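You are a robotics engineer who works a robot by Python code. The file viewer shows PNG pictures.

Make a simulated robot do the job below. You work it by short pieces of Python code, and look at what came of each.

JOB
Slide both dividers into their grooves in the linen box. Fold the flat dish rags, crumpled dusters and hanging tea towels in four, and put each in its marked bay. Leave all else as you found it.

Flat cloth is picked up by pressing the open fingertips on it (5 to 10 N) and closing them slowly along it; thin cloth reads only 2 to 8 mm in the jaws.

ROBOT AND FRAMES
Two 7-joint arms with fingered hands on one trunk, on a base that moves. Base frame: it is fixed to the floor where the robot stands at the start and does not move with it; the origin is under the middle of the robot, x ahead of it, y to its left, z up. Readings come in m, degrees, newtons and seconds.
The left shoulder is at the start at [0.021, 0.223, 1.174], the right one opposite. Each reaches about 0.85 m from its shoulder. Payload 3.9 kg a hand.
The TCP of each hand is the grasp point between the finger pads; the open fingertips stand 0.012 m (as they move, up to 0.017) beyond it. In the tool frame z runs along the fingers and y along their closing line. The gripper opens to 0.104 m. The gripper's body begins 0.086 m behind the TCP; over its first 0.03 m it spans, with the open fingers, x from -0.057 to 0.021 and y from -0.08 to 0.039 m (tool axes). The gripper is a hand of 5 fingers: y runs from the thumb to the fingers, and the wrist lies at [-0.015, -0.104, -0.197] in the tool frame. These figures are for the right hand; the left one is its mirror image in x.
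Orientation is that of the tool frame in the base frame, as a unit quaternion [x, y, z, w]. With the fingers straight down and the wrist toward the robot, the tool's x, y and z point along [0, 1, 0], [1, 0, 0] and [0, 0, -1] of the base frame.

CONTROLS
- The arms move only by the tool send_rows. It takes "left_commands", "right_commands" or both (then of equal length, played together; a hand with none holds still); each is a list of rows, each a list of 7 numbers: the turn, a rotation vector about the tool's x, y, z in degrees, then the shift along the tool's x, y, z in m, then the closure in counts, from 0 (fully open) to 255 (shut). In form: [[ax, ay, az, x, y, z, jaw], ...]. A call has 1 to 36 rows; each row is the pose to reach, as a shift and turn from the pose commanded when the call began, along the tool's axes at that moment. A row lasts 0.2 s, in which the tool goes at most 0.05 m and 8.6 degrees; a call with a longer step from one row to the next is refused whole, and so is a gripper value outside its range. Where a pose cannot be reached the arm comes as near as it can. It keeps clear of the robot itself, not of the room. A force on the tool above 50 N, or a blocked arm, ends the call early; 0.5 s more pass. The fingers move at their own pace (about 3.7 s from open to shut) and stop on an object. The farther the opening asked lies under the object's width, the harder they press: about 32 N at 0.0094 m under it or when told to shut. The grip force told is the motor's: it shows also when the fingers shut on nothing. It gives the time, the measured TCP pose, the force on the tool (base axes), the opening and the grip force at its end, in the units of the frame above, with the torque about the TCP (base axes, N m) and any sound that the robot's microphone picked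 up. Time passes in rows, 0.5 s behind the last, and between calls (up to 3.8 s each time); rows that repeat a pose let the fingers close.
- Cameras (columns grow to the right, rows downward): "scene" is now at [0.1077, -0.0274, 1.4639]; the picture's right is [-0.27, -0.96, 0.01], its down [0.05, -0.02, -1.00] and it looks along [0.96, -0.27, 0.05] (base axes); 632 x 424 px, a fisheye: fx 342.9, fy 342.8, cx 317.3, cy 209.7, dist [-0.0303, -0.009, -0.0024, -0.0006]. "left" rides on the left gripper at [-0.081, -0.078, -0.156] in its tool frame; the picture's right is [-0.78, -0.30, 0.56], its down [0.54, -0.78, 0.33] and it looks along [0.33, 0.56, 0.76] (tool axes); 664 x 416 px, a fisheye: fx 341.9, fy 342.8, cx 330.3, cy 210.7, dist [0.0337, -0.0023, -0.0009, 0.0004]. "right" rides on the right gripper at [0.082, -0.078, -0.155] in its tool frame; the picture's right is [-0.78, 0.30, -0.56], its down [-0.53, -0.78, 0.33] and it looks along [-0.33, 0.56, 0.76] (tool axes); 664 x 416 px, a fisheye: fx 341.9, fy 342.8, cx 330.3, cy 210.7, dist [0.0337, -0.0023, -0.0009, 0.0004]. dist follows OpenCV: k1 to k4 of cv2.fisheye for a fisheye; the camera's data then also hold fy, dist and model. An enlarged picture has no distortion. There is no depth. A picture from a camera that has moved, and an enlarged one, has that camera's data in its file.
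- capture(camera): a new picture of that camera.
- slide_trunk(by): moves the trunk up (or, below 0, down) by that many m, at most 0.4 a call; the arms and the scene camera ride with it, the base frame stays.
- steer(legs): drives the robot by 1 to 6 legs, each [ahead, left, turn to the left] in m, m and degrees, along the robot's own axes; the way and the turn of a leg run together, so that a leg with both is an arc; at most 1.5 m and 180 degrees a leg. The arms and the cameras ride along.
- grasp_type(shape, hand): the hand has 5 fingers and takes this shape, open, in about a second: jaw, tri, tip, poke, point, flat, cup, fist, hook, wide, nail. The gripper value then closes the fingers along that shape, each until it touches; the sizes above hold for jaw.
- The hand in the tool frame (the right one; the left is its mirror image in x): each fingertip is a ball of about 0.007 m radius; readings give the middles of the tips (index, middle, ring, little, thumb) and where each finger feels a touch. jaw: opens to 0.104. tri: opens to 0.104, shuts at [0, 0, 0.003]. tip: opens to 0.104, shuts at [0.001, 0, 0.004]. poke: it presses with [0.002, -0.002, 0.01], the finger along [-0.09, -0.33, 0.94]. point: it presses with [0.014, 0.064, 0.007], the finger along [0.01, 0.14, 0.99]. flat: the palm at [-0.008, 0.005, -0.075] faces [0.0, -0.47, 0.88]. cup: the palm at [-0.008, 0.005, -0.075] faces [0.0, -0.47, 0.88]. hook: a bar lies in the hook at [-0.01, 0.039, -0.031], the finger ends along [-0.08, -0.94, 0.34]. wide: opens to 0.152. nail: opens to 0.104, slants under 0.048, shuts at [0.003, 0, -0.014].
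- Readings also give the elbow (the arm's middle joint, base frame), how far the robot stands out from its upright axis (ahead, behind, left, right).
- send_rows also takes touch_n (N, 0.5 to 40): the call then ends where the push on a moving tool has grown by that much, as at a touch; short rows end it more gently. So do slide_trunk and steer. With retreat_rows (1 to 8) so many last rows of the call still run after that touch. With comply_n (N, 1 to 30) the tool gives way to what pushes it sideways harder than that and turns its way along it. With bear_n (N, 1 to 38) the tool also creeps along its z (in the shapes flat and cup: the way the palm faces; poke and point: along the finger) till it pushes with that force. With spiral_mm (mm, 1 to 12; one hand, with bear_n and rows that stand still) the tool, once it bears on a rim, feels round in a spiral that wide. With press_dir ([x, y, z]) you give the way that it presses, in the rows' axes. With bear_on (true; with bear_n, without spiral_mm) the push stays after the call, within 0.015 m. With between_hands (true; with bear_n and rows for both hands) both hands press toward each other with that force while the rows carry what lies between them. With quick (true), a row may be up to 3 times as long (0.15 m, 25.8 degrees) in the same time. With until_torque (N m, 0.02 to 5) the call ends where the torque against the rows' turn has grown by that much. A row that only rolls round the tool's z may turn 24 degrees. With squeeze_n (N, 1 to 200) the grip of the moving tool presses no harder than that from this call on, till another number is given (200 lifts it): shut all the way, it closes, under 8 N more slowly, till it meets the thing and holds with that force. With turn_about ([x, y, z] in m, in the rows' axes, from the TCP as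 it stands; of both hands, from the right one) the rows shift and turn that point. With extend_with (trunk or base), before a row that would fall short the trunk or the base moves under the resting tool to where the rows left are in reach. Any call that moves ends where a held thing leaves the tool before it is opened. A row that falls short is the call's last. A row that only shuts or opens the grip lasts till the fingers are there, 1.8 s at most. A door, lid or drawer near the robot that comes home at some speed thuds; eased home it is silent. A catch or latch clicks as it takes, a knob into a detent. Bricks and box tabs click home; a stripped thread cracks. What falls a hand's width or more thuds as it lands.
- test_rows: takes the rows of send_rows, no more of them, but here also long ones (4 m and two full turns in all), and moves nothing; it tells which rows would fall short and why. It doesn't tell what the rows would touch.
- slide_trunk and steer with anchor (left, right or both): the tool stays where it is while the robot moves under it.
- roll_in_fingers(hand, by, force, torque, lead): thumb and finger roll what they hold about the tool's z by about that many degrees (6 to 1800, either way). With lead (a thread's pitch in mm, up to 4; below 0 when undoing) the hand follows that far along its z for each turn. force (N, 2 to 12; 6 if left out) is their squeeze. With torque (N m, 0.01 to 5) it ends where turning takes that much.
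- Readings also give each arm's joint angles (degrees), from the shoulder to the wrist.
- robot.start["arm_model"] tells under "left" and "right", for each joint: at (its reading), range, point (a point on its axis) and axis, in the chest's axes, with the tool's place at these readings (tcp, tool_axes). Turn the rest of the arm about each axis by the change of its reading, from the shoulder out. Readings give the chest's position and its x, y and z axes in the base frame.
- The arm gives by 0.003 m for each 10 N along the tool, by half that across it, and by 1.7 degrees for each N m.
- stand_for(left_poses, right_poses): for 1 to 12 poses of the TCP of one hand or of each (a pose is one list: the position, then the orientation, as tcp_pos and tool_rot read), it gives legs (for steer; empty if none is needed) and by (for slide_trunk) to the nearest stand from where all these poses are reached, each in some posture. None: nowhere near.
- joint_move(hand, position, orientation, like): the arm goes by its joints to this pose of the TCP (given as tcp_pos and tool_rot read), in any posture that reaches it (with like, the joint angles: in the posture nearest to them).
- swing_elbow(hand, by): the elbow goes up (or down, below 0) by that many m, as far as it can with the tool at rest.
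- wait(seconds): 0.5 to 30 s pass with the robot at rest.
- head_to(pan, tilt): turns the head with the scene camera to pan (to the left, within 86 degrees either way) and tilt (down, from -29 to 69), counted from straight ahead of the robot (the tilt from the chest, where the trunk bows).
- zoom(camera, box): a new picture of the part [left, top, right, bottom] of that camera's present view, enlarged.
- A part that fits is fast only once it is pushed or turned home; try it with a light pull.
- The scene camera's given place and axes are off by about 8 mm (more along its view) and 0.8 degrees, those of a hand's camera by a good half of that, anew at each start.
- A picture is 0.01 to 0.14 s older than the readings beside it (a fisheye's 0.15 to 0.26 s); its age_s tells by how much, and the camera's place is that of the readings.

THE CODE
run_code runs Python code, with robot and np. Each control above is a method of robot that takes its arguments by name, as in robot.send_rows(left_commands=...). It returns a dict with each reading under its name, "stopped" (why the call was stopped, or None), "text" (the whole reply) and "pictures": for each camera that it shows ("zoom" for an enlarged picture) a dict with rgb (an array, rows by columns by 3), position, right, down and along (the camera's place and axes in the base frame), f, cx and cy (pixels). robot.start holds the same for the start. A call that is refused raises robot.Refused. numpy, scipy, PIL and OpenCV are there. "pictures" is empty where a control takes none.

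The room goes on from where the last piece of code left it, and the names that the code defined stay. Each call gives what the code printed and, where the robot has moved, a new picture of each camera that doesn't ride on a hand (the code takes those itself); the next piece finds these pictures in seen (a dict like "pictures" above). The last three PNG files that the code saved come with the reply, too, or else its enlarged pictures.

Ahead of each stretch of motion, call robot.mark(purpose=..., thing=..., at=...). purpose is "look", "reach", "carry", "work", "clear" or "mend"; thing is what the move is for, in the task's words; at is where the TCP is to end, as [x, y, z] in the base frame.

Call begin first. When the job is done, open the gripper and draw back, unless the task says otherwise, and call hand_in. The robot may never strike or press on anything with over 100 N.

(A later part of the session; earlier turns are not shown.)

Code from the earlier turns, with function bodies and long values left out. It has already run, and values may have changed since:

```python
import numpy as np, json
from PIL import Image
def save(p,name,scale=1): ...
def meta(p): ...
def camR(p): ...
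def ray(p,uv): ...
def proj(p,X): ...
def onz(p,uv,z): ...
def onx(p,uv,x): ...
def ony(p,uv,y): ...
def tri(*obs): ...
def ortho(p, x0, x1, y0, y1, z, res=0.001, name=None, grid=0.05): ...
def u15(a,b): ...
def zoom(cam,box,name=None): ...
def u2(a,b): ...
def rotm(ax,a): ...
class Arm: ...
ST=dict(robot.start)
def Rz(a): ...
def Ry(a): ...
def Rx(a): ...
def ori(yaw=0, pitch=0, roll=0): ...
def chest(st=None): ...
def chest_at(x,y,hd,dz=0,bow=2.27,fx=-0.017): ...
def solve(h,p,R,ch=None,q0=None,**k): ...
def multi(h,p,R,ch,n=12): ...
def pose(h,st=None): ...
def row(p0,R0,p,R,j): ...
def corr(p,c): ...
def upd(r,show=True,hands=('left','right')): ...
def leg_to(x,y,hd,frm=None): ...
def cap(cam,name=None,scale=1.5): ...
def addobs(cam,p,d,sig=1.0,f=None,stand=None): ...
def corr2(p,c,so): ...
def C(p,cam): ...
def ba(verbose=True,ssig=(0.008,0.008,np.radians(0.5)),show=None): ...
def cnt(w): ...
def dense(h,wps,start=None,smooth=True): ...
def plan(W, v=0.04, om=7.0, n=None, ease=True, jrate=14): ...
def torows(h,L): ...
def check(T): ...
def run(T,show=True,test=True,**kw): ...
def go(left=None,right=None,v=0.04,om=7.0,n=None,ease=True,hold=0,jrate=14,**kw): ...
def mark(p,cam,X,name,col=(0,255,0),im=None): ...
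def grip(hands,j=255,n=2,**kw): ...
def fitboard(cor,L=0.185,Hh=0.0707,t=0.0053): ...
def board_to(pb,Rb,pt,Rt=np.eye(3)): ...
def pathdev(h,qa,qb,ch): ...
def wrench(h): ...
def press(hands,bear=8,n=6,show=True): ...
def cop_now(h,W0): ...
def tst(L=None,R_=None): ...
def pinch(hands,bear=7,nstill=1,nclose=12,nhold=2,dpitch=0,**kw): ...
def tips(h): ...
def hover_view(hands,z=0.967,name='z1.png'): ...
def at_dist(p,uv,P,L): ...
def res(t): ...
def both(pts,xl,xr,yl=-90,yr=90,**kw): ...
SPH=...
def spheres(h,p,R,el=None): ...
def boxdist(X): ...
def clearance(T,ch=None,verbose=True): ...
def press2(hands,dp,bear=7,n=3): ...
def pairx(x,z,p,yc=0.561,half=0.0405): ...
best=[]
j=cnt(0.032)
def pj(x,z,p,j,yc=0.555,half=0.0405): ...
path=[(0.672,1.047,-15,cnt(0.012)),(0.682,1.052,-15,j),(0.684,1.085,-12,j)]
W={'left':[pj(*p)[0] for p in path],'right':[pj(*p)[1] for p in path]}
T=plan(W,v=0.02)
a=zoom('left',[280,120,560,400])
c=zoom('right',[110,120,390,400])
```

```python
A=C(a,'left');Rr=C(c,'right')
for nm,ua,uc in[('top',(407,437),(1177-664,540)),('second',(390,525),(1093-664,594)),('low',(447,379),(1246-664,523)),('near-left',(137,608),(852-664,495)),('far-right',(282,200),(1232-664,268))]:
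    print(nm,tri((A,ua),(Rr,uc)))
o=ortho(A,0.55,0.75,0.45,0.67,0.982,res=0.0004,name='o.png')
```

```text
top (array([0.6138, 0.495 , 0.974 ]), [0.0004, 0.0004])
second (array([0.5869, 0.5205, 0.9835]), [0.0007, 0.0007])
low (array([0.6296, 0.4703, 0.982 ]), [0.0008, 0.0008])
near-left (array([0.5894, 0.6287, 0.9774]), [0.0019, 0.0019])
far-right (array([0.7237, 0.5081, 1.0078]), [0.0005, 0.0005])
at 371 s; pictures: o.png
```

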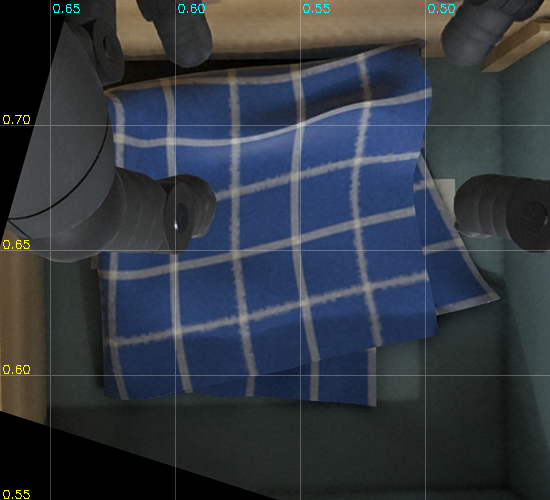

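```python
robot.mark(purpose='reach',thing='orange dish rag, centre line',at=[0.56,-0.028,0.978])
r=upd(robot.steer(legs=[leg_to(0.2,0.0,0)]))
s=cap('scene','s.png',2); b=zoom('scene',[270,170,480,350])
o=ortho(C(b,'scene'),0.50,0.84,-0.20,0.14,0.967,res=0.0004,name='o.png')
```

```text
t 373.7 stopped: None base [0.2027, -0.008, -0.2] chest [0.1876, -0.0076, 1.1823]
  left [0.8325 0.2447 1.0851] ypr [ -0.  -12.1 -25.8] F [0.3, -0.4, 0.6] M [0.1, 0.06, -0.01] w 0.0307 g 0.0 q [104.3, 42.4, -94.7, 61.3, 108.0, -65.7, 28.2] el [0.474, 0.419, 1.235]
  right [0.832  0.1632 1.0847] ypr [  0.1 -12.   29.2] F [0.4, -0.4, 0.1] M [0.04, 0.08, 0.03] w 0.0296 g 0.1 q [98.6, -11.0, -81.6, 34.9, 84.7, -63.1, 59.3] el [0.54, -0.151, 1.221]
at 374 s; pictures: scene, s.png, o.png
```

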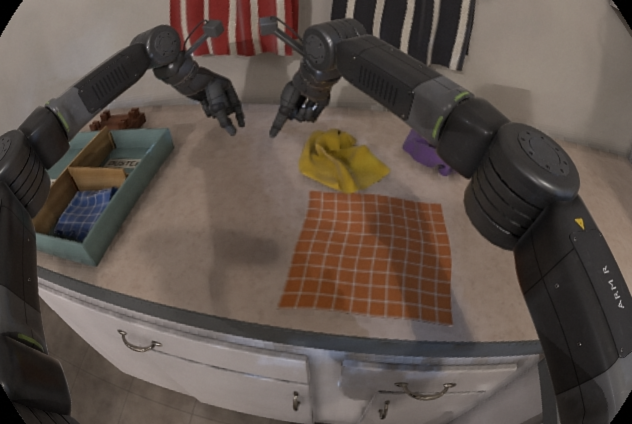

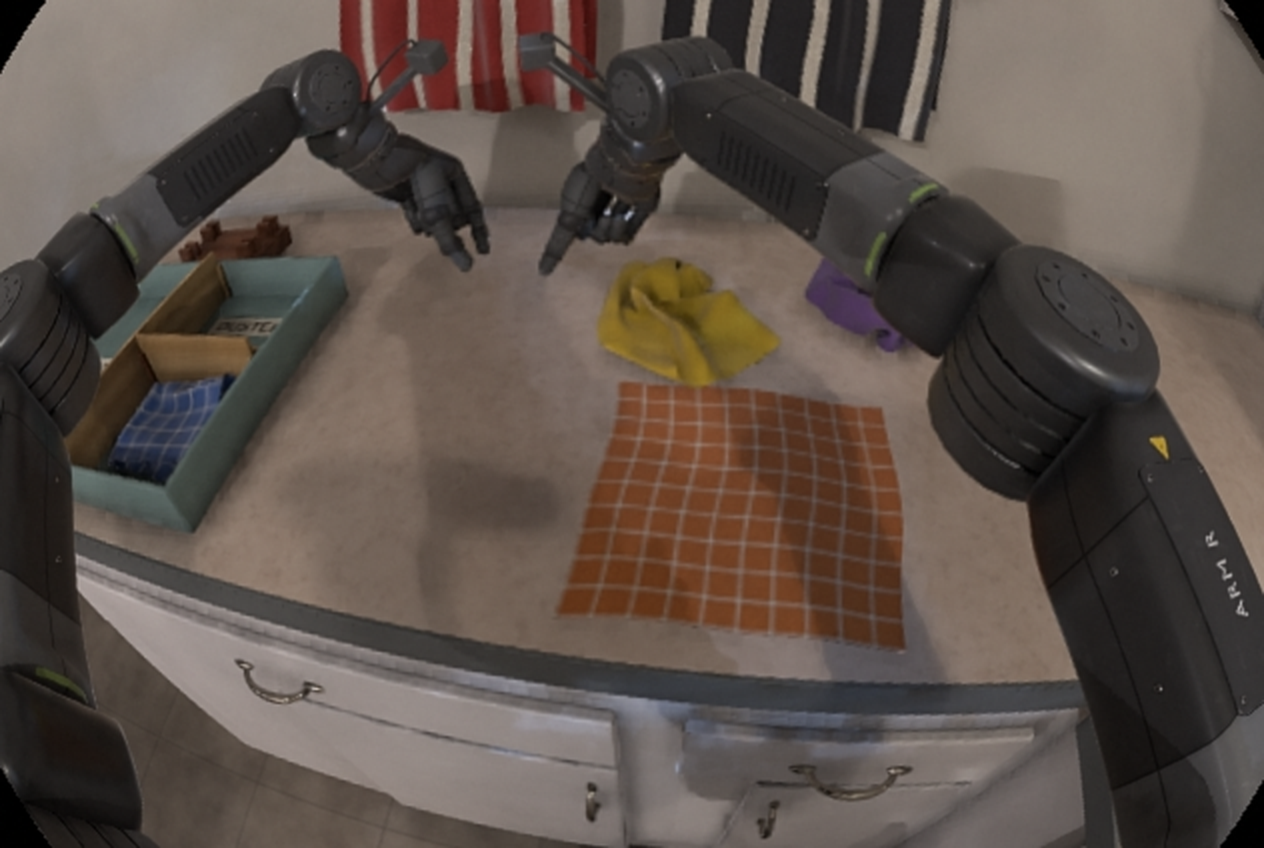

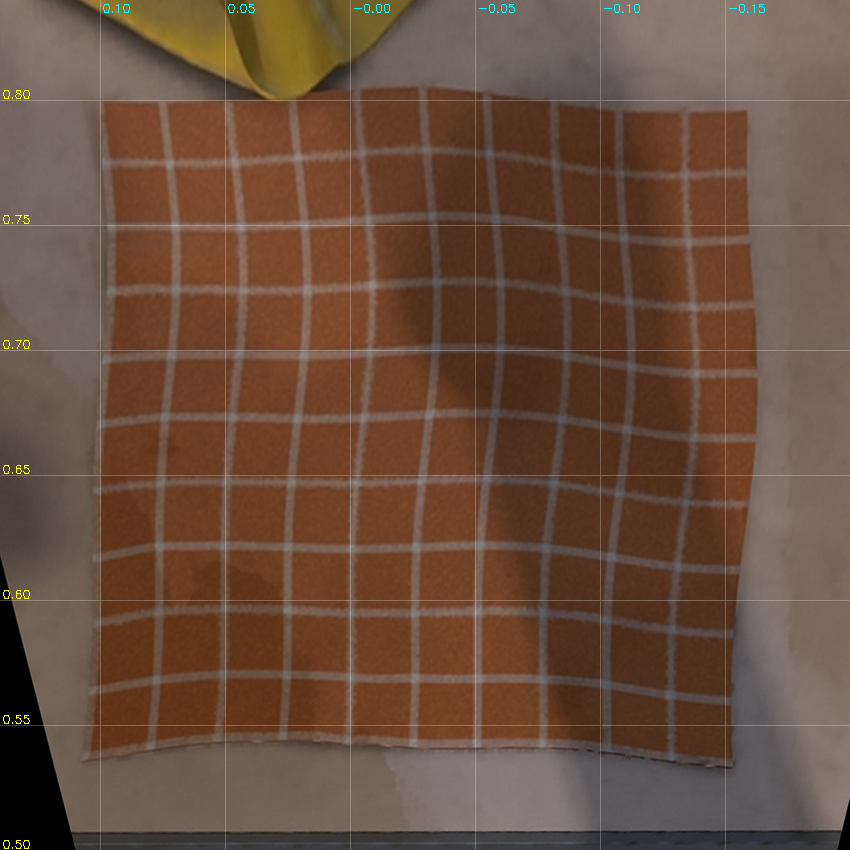

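```python
j=cnt(0.05)
RL=ori(-91.5,-0.4); RR=ori(88.5,-0.2)
W={'left':[((0.83,0.20,1.09),ori(-25,-8,-16),j),((0.80,0.05,1.07),ori(-72,-2,-4),j),((0.781,-0.028,1.02),RL,j),((0.781,-0.030,0.988),RL,j)],
   'right':[((0.73,0.04,1.09),ori(25,-8,20),j),((0.59,-0.025,1.06),ori(70,-2,5),j),((0.561,-0.0245,1.02),RR,j),((0.561,-0.0245,0.988),RR,j)]}
T=plan(W); o=clearance(T); print(tst(W['left'],W['right']))
assert o[:,0].min()>0.02
r=run(T); hv=hover_view(['left','right'],z=0.967)
W0={h:wrench(h) for h in('left','right')}
robot.mark(purpose='work',thing='orange dish rag, first fold',at=[0.561,-0.0245,0.977])
press2(['left','right'],{'left':0,'right':0},bear=7,n=7)
```

```text
rows 18 hands 0.044 (row 0, spheres 11/11) box 0.131 (row 1) top 0.049 wall 0.235 ik 0.0000
every row is in reach
t 378.6 stopped: None base [0.2026, -0.0079, -0.2] chest [0.1871, -0.0107, 1.1822]
  left [ 0.7809 -0.0306  0.9877] ypr [-91.3  -0.3  -0.1] F [0.4, -0.4, 0.1] M [0.06, 0.04, -0.04] w 0.049 g 0.1 q [89.5, 9.6, -82.7, 49.5, 113.4, -71.6, -55.9] el [0.55, 0.249, 1.17]
  right [ 0.5613 -0.0251  0.9881] ypr [88.1 -0.2  0.3] F [0.1, -0.1, -0.1] M [0.02, 0.03, -0.01] w 0.0487 g 0.1 q [82.9, 37.9, -78.4, 117.5, 92.9, -62.3, -10.5] el [0.493, -0.418, 1.143]
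  | left joints allow a turn about the tool's z of: [20.0, -170.0]
  | right joints allow a turn about the tool's z of: [160.0, -170.0]
left tips on top [[0.781, -0.0629], [0.7812, 0.0023]]
right tips on top [[0.5625, 0.0076], [0.5607, -0.0581]]
t 380.2 stopped: None base [0.2026, -0.0079, -0.2] chest [0.1854, -0.0108, 1.1823]
  left [ 0.7803 -0.031   0.9781] ypr [-91.3   0.   -0.1] F [-0.3, -0.2, 7.2] M [-0.05, 0.07, -0.07] w 0.049 g 0.0 q [88.3, 9.6, -82.4, 49.1, 113.0, -70.9, -56.7] el [0.55, 0.248, 1.163]
  right [ 0.5613 -0.0243  0.9783] ypr [88.6  0.  -0.3] F [0.6, -0.5, 8.0] M [-0.03, 0.02, -0.01] w 0.0496 g 0.1 q [81.7, 37.9, -79.0, 117.4, 91.5, -61.4, -11.5] el [0.492, -0.418, 1.137]
  | left_mean force: [0.44, -0.27, 2.56]
  | right_mean force: [0.16, -0.25, 3.24]
  | right_touch: [[0.0025, 0.0351, 0.0111], -, -, -, -]
  | left joints allow a turn about the tool's z of: [20.0, -170.0]
  | right joints allow a turn about the tool's z of: [160.0, -170.0]
left F [-0.7  0.2  7.1] cop [-0.0039  0.0156]
right F [ 0.5 -0.4  8.1] cop [-0.0014 -0.0061]
at 380 s; pictures: scene, z1.png
```

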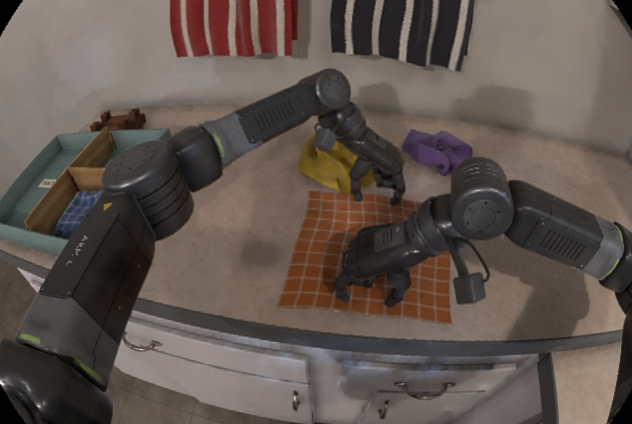

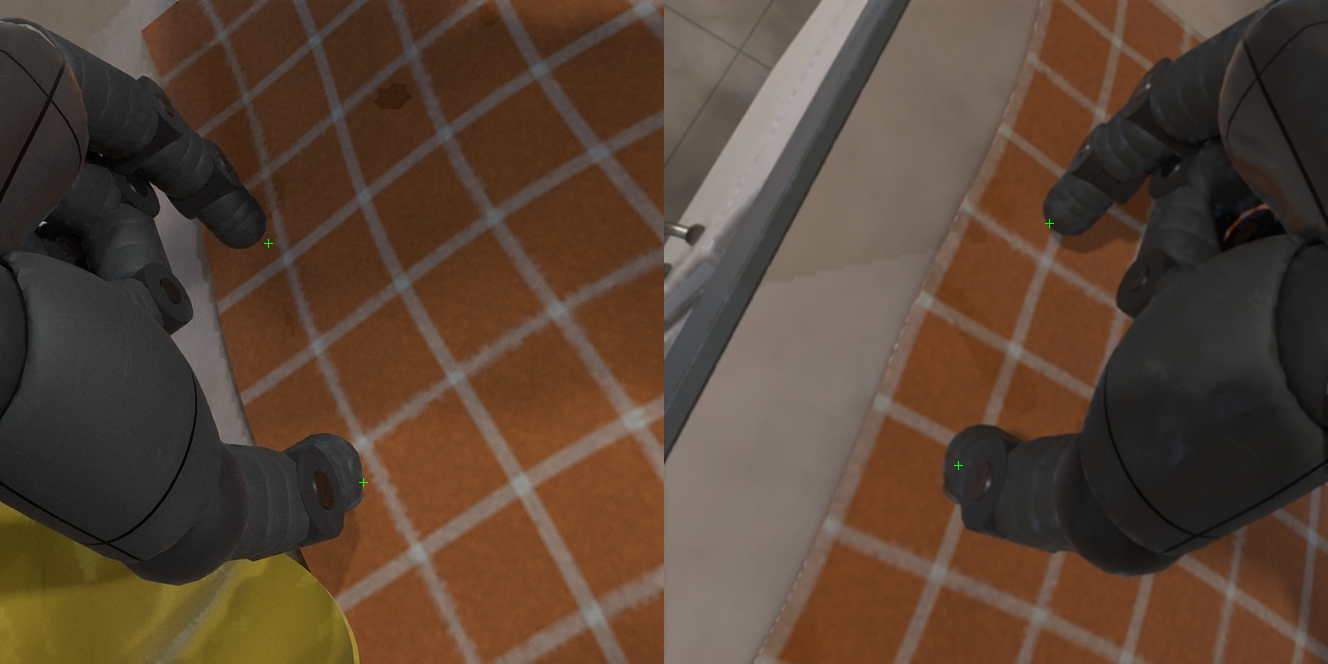

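```python
def views(box=None,name='z1.png',bl=[280,120,560,400],br=[110,120,390,400]):
    global a,c,b
    a=zoom('left',bl); c=zoom('right',br); 
    hh=max(a['rgb'].shape[0],c['rgb'].shape[0]); pad=lambda im:np.pad(im,((0,hh-im.shape[0]),(0,0),(0,0)))
    Image.fromarray(np.hstack([pad(a['rgb']),pad(c['rgb'])])).save(name)
    if box: b=zoom('scene',box,'b.png')
r=pinch(['left','right'],bear=7,nstill=1,nclose=10,nhold=2,dpitch={'left':0.3,'right':-0.1},squeeze_n=15)
ok=all(0.0015<ST[h+'_gripper_width']<0.012 for h in('left','right')) and not r['stopped']
if ok:
    r=go(left=[((0.780,-0.03,1.03),ori(-91)),((0.775,-0.027,1.09),ori(-90))],right=[((0.561,-0.0245,1.03),ori(89)),((0.555,-0.027,1.09),ori(90))],v=0.025,hold=1)
views([270,130,480,350])
```

```text
t 386.3 stopped: None base [0.2026, -0.008, -0.2] chest [0.1854, -0.011, 1.1822]
  left [ 0.7801 -0.0311  0.9765] ypr [-91.3  -0.3  -0.1] F [-0.7, -0.6, 5.8] M [0.07, 0.07, -0.06] w 0.0106 g 14.6 q [88.1, 9.4, -82.2, 49.1, 112.5, -71.1, -56.6] el [0.55, 0.248, 1.162]
  right [ 0.5606 -0.0248  0.9769] ypr [88.6  0.1 -0.3] F [-0.1, 0.1, 6.6] M [0.03, 0.02, -0.02] w 0.0095 g 14.7 q [81.3, 38.0, -78.9, 117.5, 91.3, -61.4, -11.6] el [0.492, -0.419, 1.135]
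  | left_mean force: [0.13, -0.1, 6.75]
  | right_mean force: [0.32, -0.39, 6.72]
  | right_touch: [[0.0049, 0.0077, 0.0111], -, -, -, -]
  | left joints allow a turn about the tool's z of: [20.0, -170.0]
  | right joints allow a turn about the tool's z of: [160.0, -170.0]
left tips [-0.0014, 0.006, 0.0023] [-0.0011, -0.0065, 0.001]
right tips [0.0008, 0.008, 0.0023] [0.0006, -0.0055, 0.0017]
t 388.1 stopped: None base [0.2026, -0.0079, -0.2] chest [0.1872, -0.0108, 1.1823]
  left [ 0.7755 -0.0262  1.0861] ypr [-90.3   0.1  -0.1] F [0.3, -0.5, -0.5] M [0.04, 0.05, -0.06] w 0.0056 g 14.9 q [98.0, 10.0, -79.5, 49.3, 115.5, -78.6, -50.5] el [0.548, 0.251, 1.22]
  right [ 0.5564 -0.0267  1.0865] ypr [89.7 -0.3  0.2] F [0.2, -0.1, -0.3] M [0.03, 0.03, -0.02] w 0.009 g 14.8 q [92.1, 35.7, -70.0, 114.7, 104.6, -71.9, -9.2] el [0.502, -0.409, 1.1891]
  | left joints allow a turn about the tool's z of: [20.0, -170.0]
  | right joints allow a turn about the tool's z of: [210.0, -160.0]
at 389 s; pictures: scene, z1.png, b.png
```

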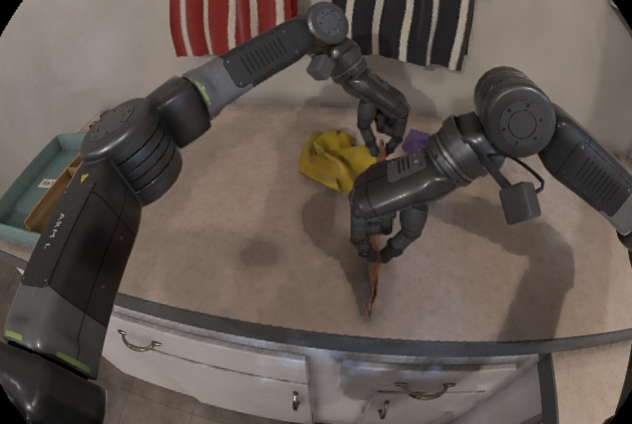

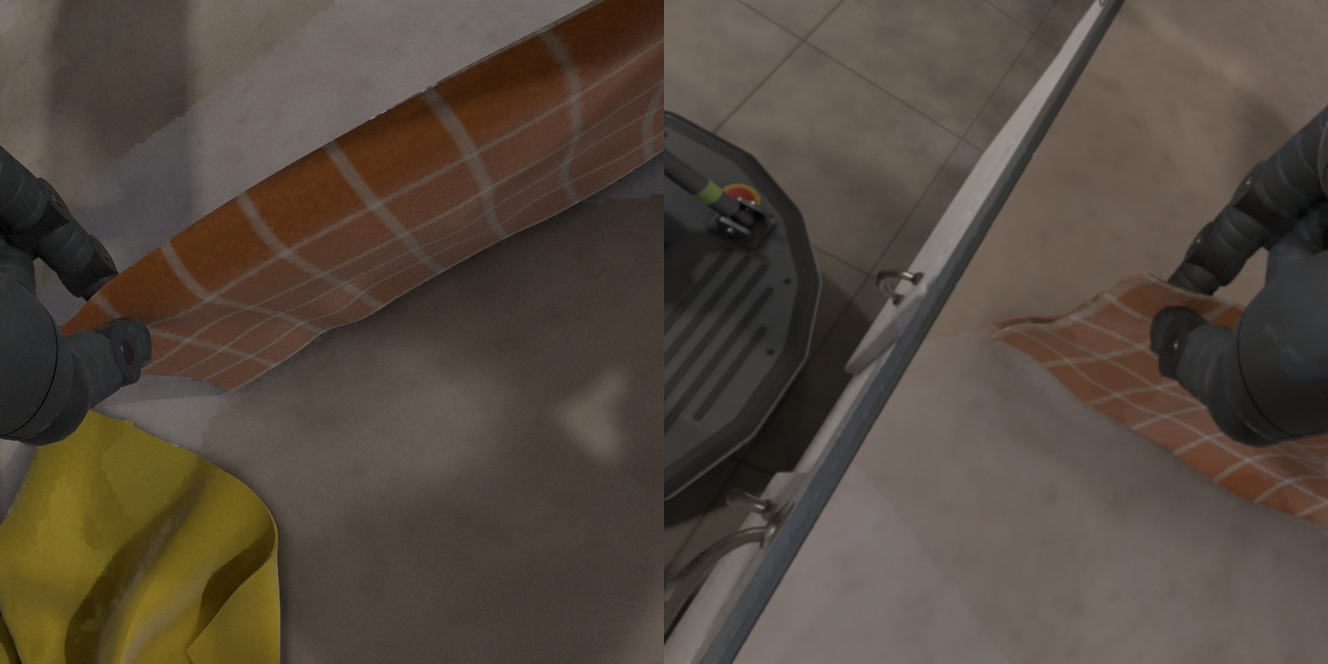

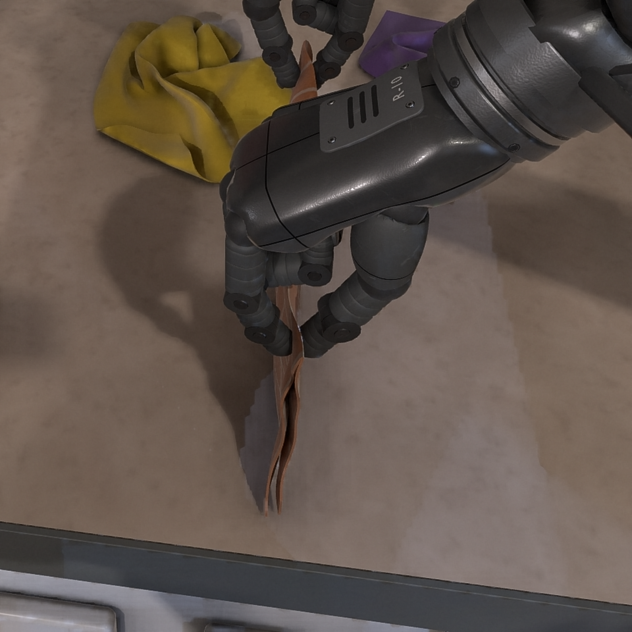

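```python
B=C(b,'scene');A=C(a,'left');Rr=C(c,'right')
print(tri((B,(266,514)),(Rr,(331,332))), at_dist(A,(228,391),pose('left')[0],0.108))
y0=-0.027
pts=[(0.018,1.069,0),(0.05,1.057,3),(0.085,1.042,8),(0.115,1.022,14),(0.14,1.001,21),(0.155,0.988,25)]
W={'left':[((0.769,y0+d,z),ori(-90,p)) for d,z,p in pts],'right':[((0.550,y0+d,z),ori(90,-p)) for d,z,p in pts]}
T=plan(W,v=0.028); o=clearance(T); r=run(T)
views([220,160,430,350],bl=[290,110,664,400],br=[100,150,400,416])
```

```text
(array([ 0.5283, -0.0251,  0.9707]), [0.0014, 0.0014]) [array([0.7228, 0.03  , 1.1617]), array([ 0.787 , -0.0222,  0.9788])]
rows 9 hands 0.083 (row 8, spheres 17/6) box 0.065 (row 8) top 0.028 wall 0.303 ik 0.0000
t 392.3 stopped: None base [0.2026, -0.0079, -0.2] chest [0.187, -0.0083, 1.1826]
  left [0.7691 0.1276 0.9876] ypr [-89.8  25.    0.3] F [-0.8, -0.2, 0.1] M [0.02, 0.02, -0.05] w 0.0056 g 15.4 q [74.3, 35.6, -65.1, 59.8, 129.4, -74.4, -76.0] el [0.49, 0.39, 1.106]
  right [0.5488 0.1287 0.9877] ypr [ 90.5 -24.8   0.4] F [0.8, -0.1, -0.1] M [0.01, -0.06, -0.03] w 0.0086 g 15.4 q [96.0, -4.3, -88.9, 86.8, 94.0, -78.7, 0.9] el [0.549, -0.188, 1.205]
  | left joints allow a turn about the tool's z of: [40.0, -230.0]
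  | right joints allow a turn about the tool's z of: [80.0, -60.0]
at 392 s; pictures: scene, z1.png, b.png
```

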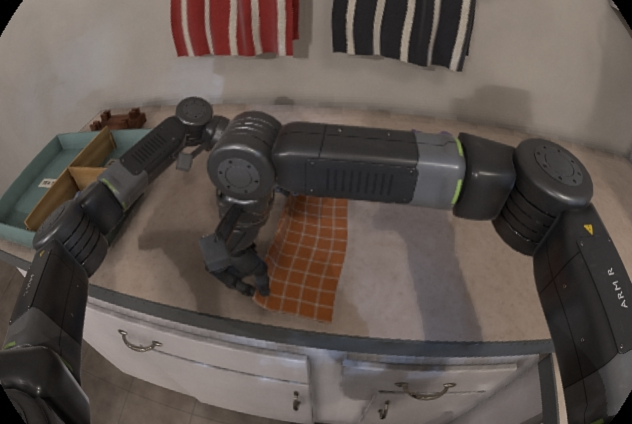

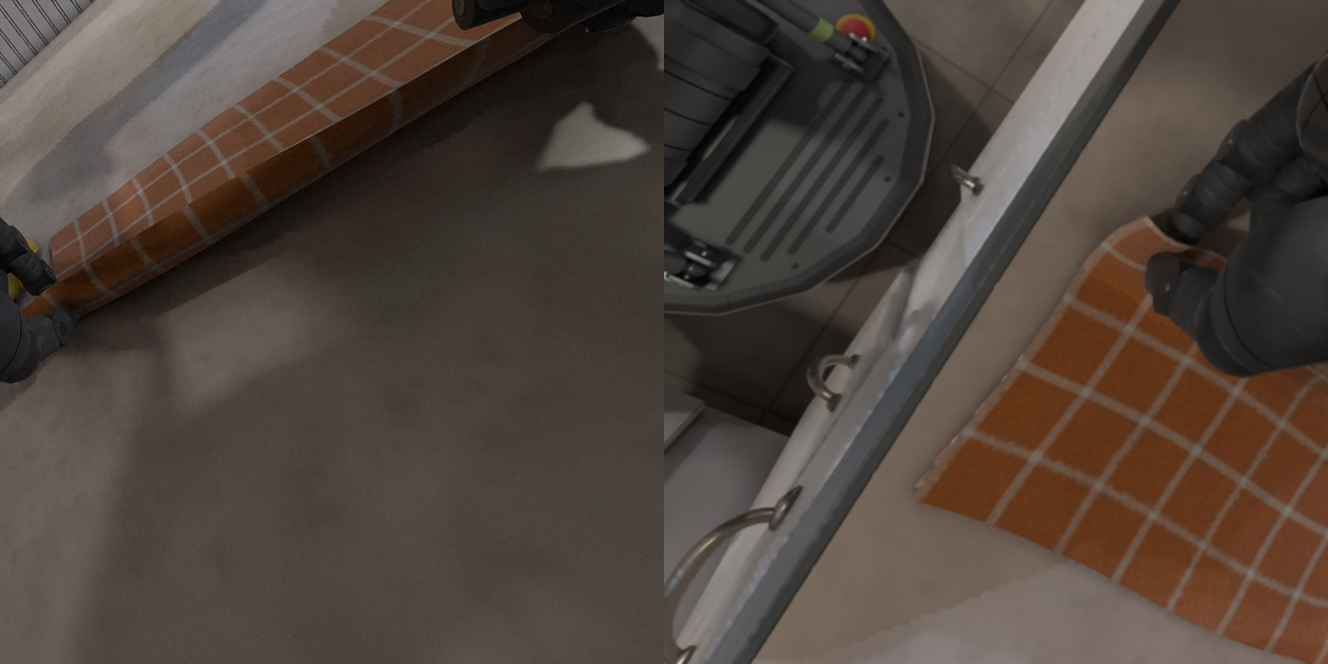

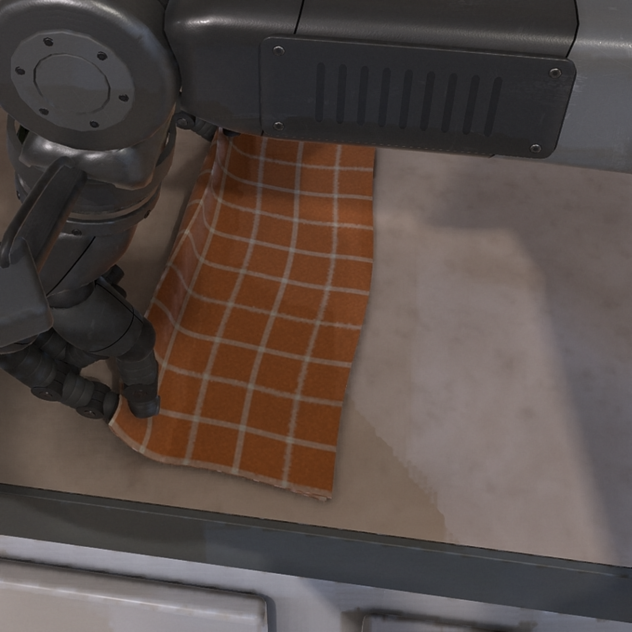

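```python
robot.mark(purpose='clear',thing='orange dish rag',at=[0.55,0.14,1.03])
j=cnt(0.03)
r=go(left=[((0.769,0.130,0.991),ori(-90,25),j),((0.769,0.142,1.025),ori(-90,20),j)],right=[((0.55,0.130,0.991),ori(90,-25),j),((0.55,0.142,1.025),ori(90,-20),j)],v=0.02)
robot.mark(purpose='reach',thing='orange dish rag, middle line of the half',at=[0.659,0.05,0.98])
j=cnt(0.05); RL=ori(0,-0.2,-26); RR=ori(0,-0.2,29)
W={'left':[((0.755,0.155,1.06),ori(-68,8,-5),j),((0.69,0.165,1.06),ori(-20,0,-20),j),((0.659,0.15,1.02),RL,j)],
   'right':[((0.56,0.09,1.06),ori(68,-8,6),j),((0.61,0.015,1.06),ori(23,0,23),j),((0.659,0.03,1.02),RR,j)]}
T=plan(W); o=clearance(T); assert o[:,0].min()>0.02; r=run(T)
views([220,160,430,350],bl=[260,60,660,416],br=[10,60,410,416])
o1=ortho(C(a,'left'),0.50,0.82,-0.01,0.19,0.971,res=0.0004,name='o.png');o2=ortho(C(c,'right'),0.50,0.82,-0.01,0.19,0.971,res=0.0004,name='o2.png')
Image.fromarray(np.hstack([np.array(Image.open('o.png')),np.array(Image.open('o2.png'))])).save('o.png')
```

```text
t 394.7 stopped: None base [0.2026, -0.0079, -0.2] chest [0.1863, -0.0081, 1.1855]
  left [0.7683 0.1426 1.0246] ypr [-89.9  20.2  -0.5] F [0.0, -0.4, 0.2] M [0.07, -0.01, -0.03] w 0.0285 g 0.0 q [80.6, 36.3, -68.3, 59.6, 128.3, -78.0, -71.6] el [0.494, 0.393, 1.139]
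  right [0.5503 0.1424 1.0249] ypr [ 89.7 -20.2  -0.2] F [-0.3, -0.3, -0.4] M [0.03, -0.06, -0.04] w 0.0314 g 0.1 q [99.0, -3.7, -86.4, 86.7, 96.4, -76.7, 1.1] el [0.547, -0.192, 1.227]
  | left joints allow a turn about the tool's z of: [40.0, -230.0]
  | right joints allow a turn about the tool's z of: [80.0, -70.0]
rows 17 hands 0.072 (row 16, spheres 11/11) box 0.071 (row 0) top 0.070 wall 0.311 ik 0.0000
t 398.7 stopped: None base [0.2026, -0.0079, -0.2] chest [0.186, -0.0092, 1.1821]
  left [0.6593 0.1498 1.0197] ypr [ -0.1   0.1 -26.1] F [0.4, -0.2, 0.1] M [0.03, 0.05, -0.03] w 0.0488 g 0.1 q [93.1, 64.4, -89.3, 124.1, 66.1, -53.6, 76.6] el [0.383, 0.5, 1.185]
  right [0.6588 0.0295 1.0201] ypr [ 0.1 -0.2 29.1] F [0.0, -0.3, 0.1] M [0.04, 0.04, 0.0] w 0.0486 g 0.1 q [88.6, 30.4, -85.3, 117.3, 50.5, -68.1, 103.0] el [0.518, -0.381, 1.166]
  | left joints allow a turn about the tool's z of: [220.0, -120.0]
  | right joints allow a turn about the tool's z of: [100.0, -50.0]
at 399 s; pictures: scene, b.png, o2.png, o.png
```

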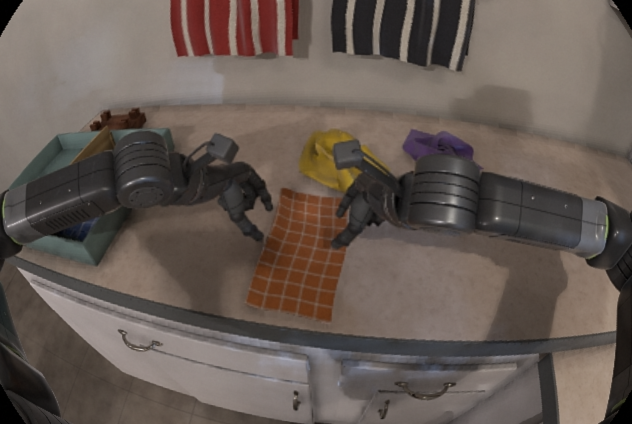

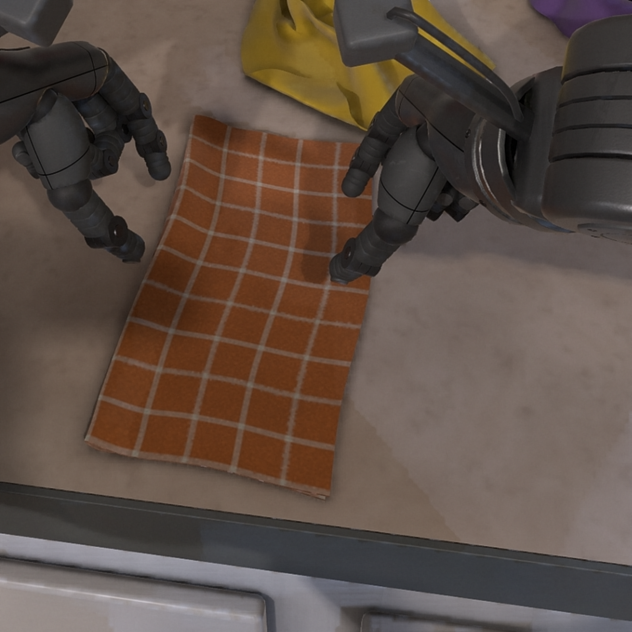

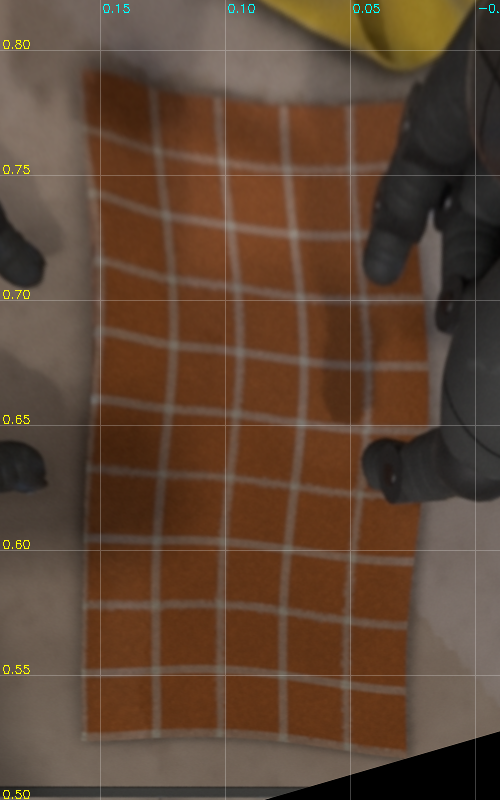

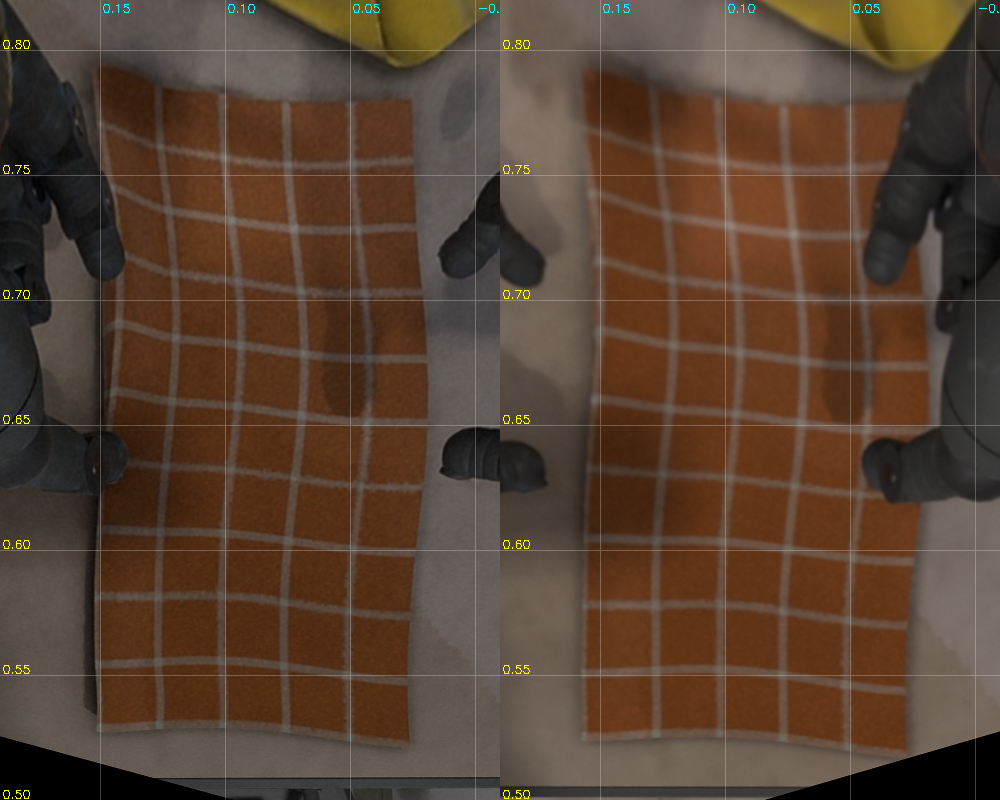

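```python
RL=ori(-5,-0.2,-26); RR=ori(-5,-0.2,29)
r=go(left=[((0.6585,0.139,0.988),RL)],right=[((0.650,0.040,0.988),RR)],v=0.02)
W0={h:wrench(h) for h in('left','right')}
robot.mark(purpose='work',thing='orange dish rag, second fold',at=[0.65,0.047,0.978])
press2(['left','right'],{'left':0,'right':0},bear=7,n=7)
```

```text
t 399.8 stopped: None base [0.2027, -0.0079, -0.2] chest [0.186, -0.009, 1.1828]
  left [0.6586 0.1391 0.9885] ypr [ -4.8  -0.2 -25.7] F [0.0, -0.2, 0.2] M [0.03, 0.01, -0.02] w 0.0488 g 0.0 q [89.2, 62.7, -90.9, 122.2, 64.6, -49.0, 72.2] el [0.391, 0.495, 1.174]
  right [0.6495 0.0403 0.9884] ypr [-5.  0. 29.] F [0.0, -0.3, 0.0] M [0.04, 0.05, 0.0] w 0.0486 g 0.1 q [85.3, 26.9, -88.4, 118.8, 41.8, -72.9, 112.7] el [0.525, -0.363, 1.148]
  | left joints allow a turn about the tool's z of: [30.0, -160.0]
  | right joints allow a turn about the tool's z of: [90.0, -330.0]
t 401.8 stopped: None base [0.2026, -0.008, -0.2] chest [0.1846, -0.0094, 1.1828]
  left [0.6579 0.133  0.9781] ypr [ -4.7   0.  -25.8] F [0.6, 1.5, 6.2] M [0.02, 0.21, -0.07] w 0.0503 g 0.1 q [87.5, 61.8, -91.2, 122.1, 61.8, -48.4, 74.2] el [0.396, 0.492, 1.168]
  right [0.6505 0.0468 0.979 ] ypr [-5.   0.2 29. ] F [-0.4, -2.4, 7.8] M [0.03, 0.03, 0.01] w 0.0482 g 0.1 q [84.0, 25.6, -88.9, 117.5, 40.0, -72.6, 113.1] el [0.526, -0.356, 1.141]
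  | left_mean force: [0.43, 0.74, 3.12]
  | left_touch: [-, -, -, -, [0.0051, -0.0351, 0.0108]]
  | right_mean force: [0.12, -1.1, 3.05]
  | right_touch: [-, -, -, -, [-0.0045, -0.0346, 0.012]]
  | left joints allow a turn about the tool's z of: [20.0, -120.0]
  | right joints allow a turn about the tool's z of: [90.0, -330.0]
left F [0.6 1.7 6. ] cop [-0.004  -0.0331]
right F [-0.4 -2.1  7.8] cop [-0.0009  0.0027]
at 402 s; pictures: scene
```

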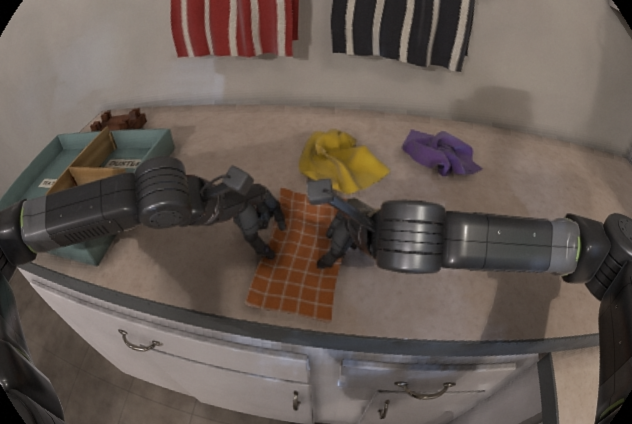

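```python
r=pinch(['left','right'],bear=7,nstill=2,nclose=10,nhold=2,dpitch={'left':-0.7,'right':0},squeeze_n=15)
views()
Image.open('z1.png').save('z0.png')
ok=all(0.003<ST[h+'_gripper_width']<0.02 for h in('left','right')) and not r['stopped']
if ok:
    RL=ori(0,0,-26); RR=ori(0,0,29)
    W={'left':[((0.6575,0.134,1.03),pose('left')[1]),((0.65,0.1335,1.125),RL)],'right':[((0.6505,0.047,1.03),pose('right')[1]),((0.65,0.0465,1.125),RR)]}
    T=plan(W,v=0.025); o=clearance(T); r=run(T)
views([240,110,400,280])
```

```text
t 408.7 stopped: None base [0.2026, -0.008, -0.2] chest [0.1842, -0.0096, 1.1828]
  left [0.6576 0.1311 0.9764] ypr [ -4.9  -0.5 -26.2] F [-0.2, -1.0, 7.3] M [0.04, 0.06, 0.01] w 0.0098 g 14.6 q [87.1, 61.5, -91.0, 121.6, 62.6, -48.1, 73.5] el [0.397, 0.492, 1.167]
  right [0.6499 0.0481 0.9768] ypr [-5.   0.2 29.2] F [0.0, 1.1, 7.7] M [0.07, 0.03, -0.01] w 0.0089 g 14.8 q [83.5, 25.4, -88.9, 117.4, 39.5, -72.6, 113.2] el [0.526, -0.355, 1.138]
  | left_mean force: [0.37, 0.24, 7.26]
  | right_mean force: [-0.21, -0.63, 7.11]
  | right_touch: [-, -, -, -, [-0.0032, -0.0087, 0.0109]]
  | left joints allow a turn about the tool's z of: [20.0, -160.0]
  | right joints allow a turn about the tool's z of: [90.0, -360.0]
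left tips [-0.0011, 0.0072, 0.0024] [-0.001, -0.0081, 0.0021]
right tips [0.002, 0.0078, 0.0028] [0.003, -0.0083, 0.002]
rows 8 hands 0.038 (row 0, spheres 11/11) box 0.112 (row 0) top 0.037 wall 0.421 ik 0.0000
t 412.4 stopped: None base [0.2026, -0.0079, -0.2] chest [0.1862, -0.0089, 1.1815]
  left [0.6508 0.1334 1.1215] ypr [ -0.3  -0.5 -25.8] F [0.2, 0.1, 0.1] M [0.0, 0.04, -0.03] w 0.006 g 7.1 q [104.8, 60.0, -82.1, 121.7, 81.3, -66.1, 74.9] el [0.4, 0.487, 1.224]
  right [0.6514 0.0485 1.1204] ypr [-0.1 -0.4 28.6] F [0.1, -0.2, -0.2] M [0.04, 0.04, 0.0] w 0.0041 g 6.7 q [98.5, 25.3, -76.7, 113.3, 64.1, -77.1, 100.3] el [0.527, -0.355, 1.22]
  | left joints allow a turn about the tool's z of: [210.0, -150.0]
  | right joints allow a turn about the tool's z of: [100.0, -230.0]
at 413 s; pictures: scene, z0.png, z1.png, b.png
```

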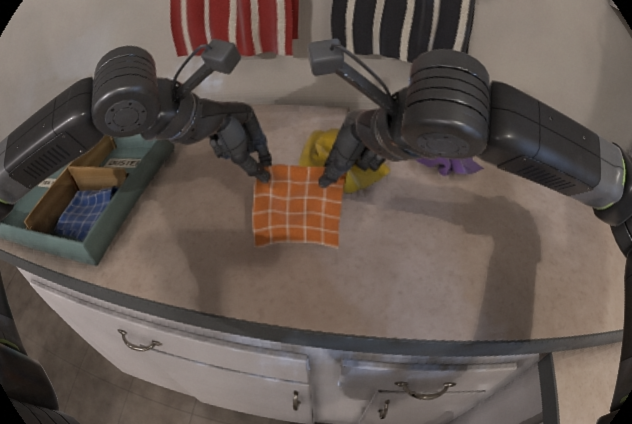

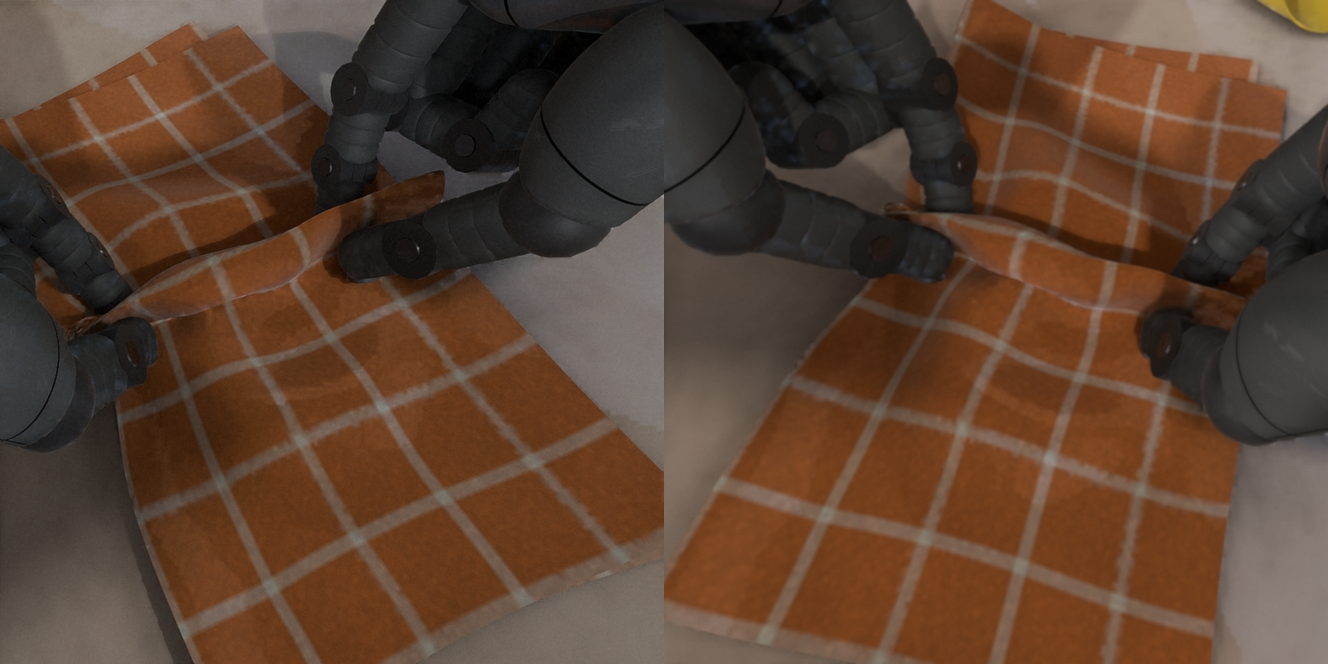

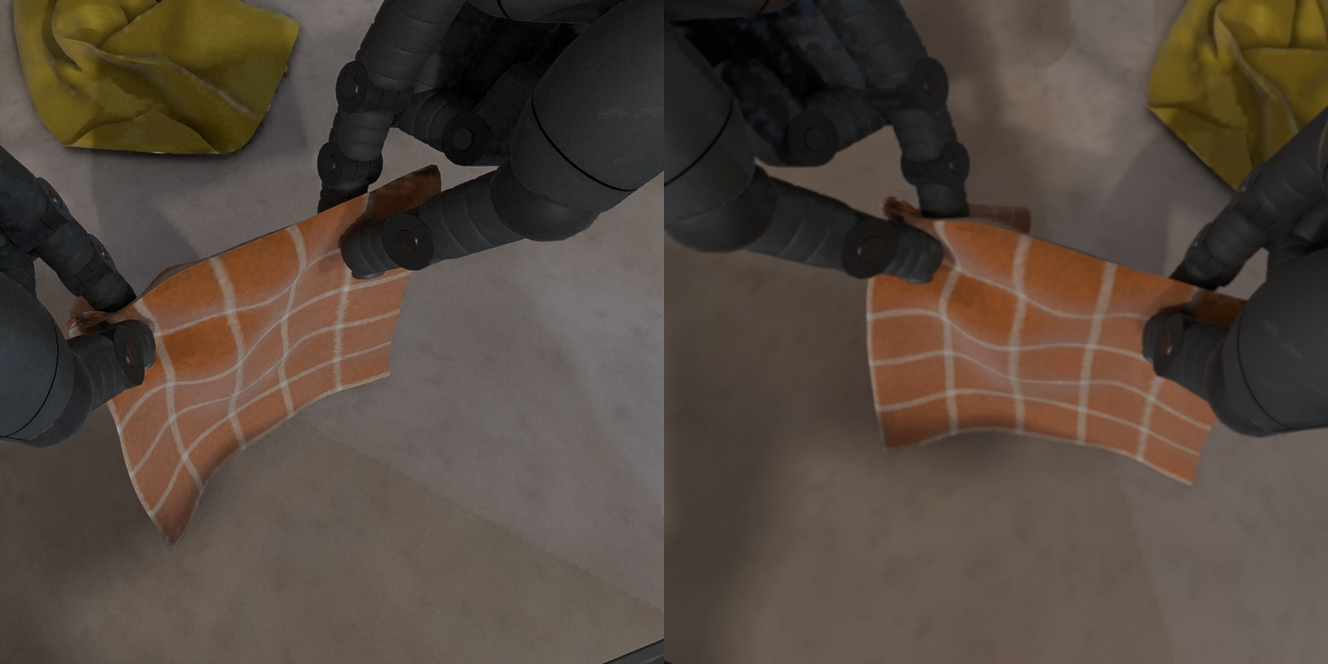

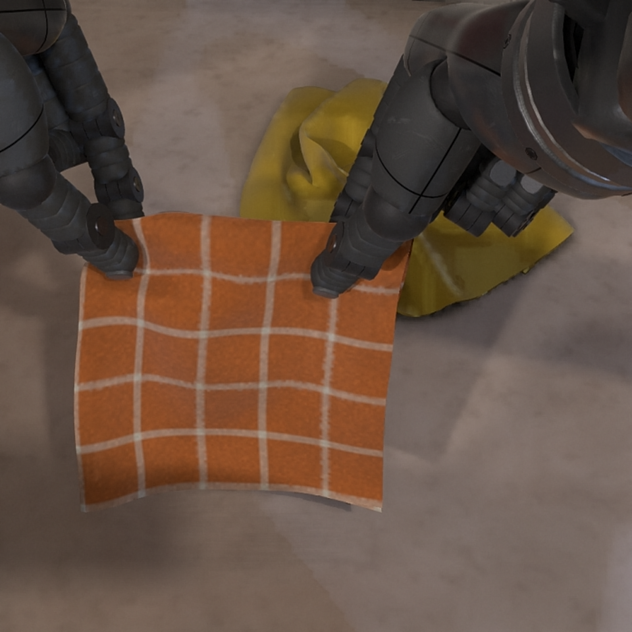

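```python
robot.mark(purpose='carry',thing='orange dish rag to the DISH RAGS bay',at=[0.663,0.514,1.046])
r=upd(robot.steer(legs=[[-0.135,0.25,0],[-0.005,0.216,0]]))
path=[(0.55,1.09,-4),(0.60,1.063,-10),(0.642,1.05,-14),(0.663,1.045,-15)]
W={'left':[pairx(*p,yc=0.557,half=0.0425)[0] for p in path],'right':[pairx(*p,yc=0.557,half=0.0425)[1] for p in path]}
T=plan(W,v=0.025); o=clearance(T); r=run(T)
views([270,110,410,230])
```

```text
t 417.5 stopped: None base [0.0635, 0.4539, -0.5] chest [0.0465, 0.4534, 1.1816]
  left [0.5122 0.5927 1.1211] ypr [ -0.7  -0.5 -25.8] F [0.1, -0.4, 0.1] M [0.04, 0.02, -0.01] w 0.006 g 6.6 q [104.7, 59.9, -82.1, 121.7, 81.2, -66.0, 74.9] el [0.263, 0.948, 1.224]
  right [0.5124 0.5077 1.1205] ypr [-0.4 -0.4 28.7] F [0.0, -0.3, -0.1] M [0.05, 0.03, -0.01] w 0.0042 g 6.9 q [98.4, 25.4, -76.7, 113.3, 64.0, -77.1, 100.2] el [0.386, 0.105, 1.22]
rows 9 hands 0.036 (row 0, spheres 11/11) box 0.011 (row 8) top 0.084 wall 0.410 ik 0.0000
t 419.9 stopped: None base [0.0635, 0.4538, -0.5] chest [0.0476, 0.4538, 1.1839]
  left [0.6624 0.6003 1.045 ] ypr [ -0.2 -15.  -25.9] F [0.3, -0.4, 0.3] M [0.08, 0.05, -0.03] w 0.0062 g 6.2 q [95.0, 39.0, -84.8, 76.1, 92.9, -65.7, 48.6] el [0.353, 0.865, 1.199]
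  right [0.663  0.5154 1.045 ] ypr [  0.1 -15.   29. ] F [0.6, -0.2, -0.2] M [0.03, 0.1, 0.03] w 0.0042 g 7.0 q [90.3, 12.1, -77.0, 66.3, 77.8, -67.3, 67.0] el [0.408, 0.179, 1.179]
  | left joints allow a turn about the tool's z of: [80.0, -90.0]
  | right joints allow a turn about the tool's z of: [50.0, -80.0]
at 420 s; pictures: scene, z1.png, b.png
```

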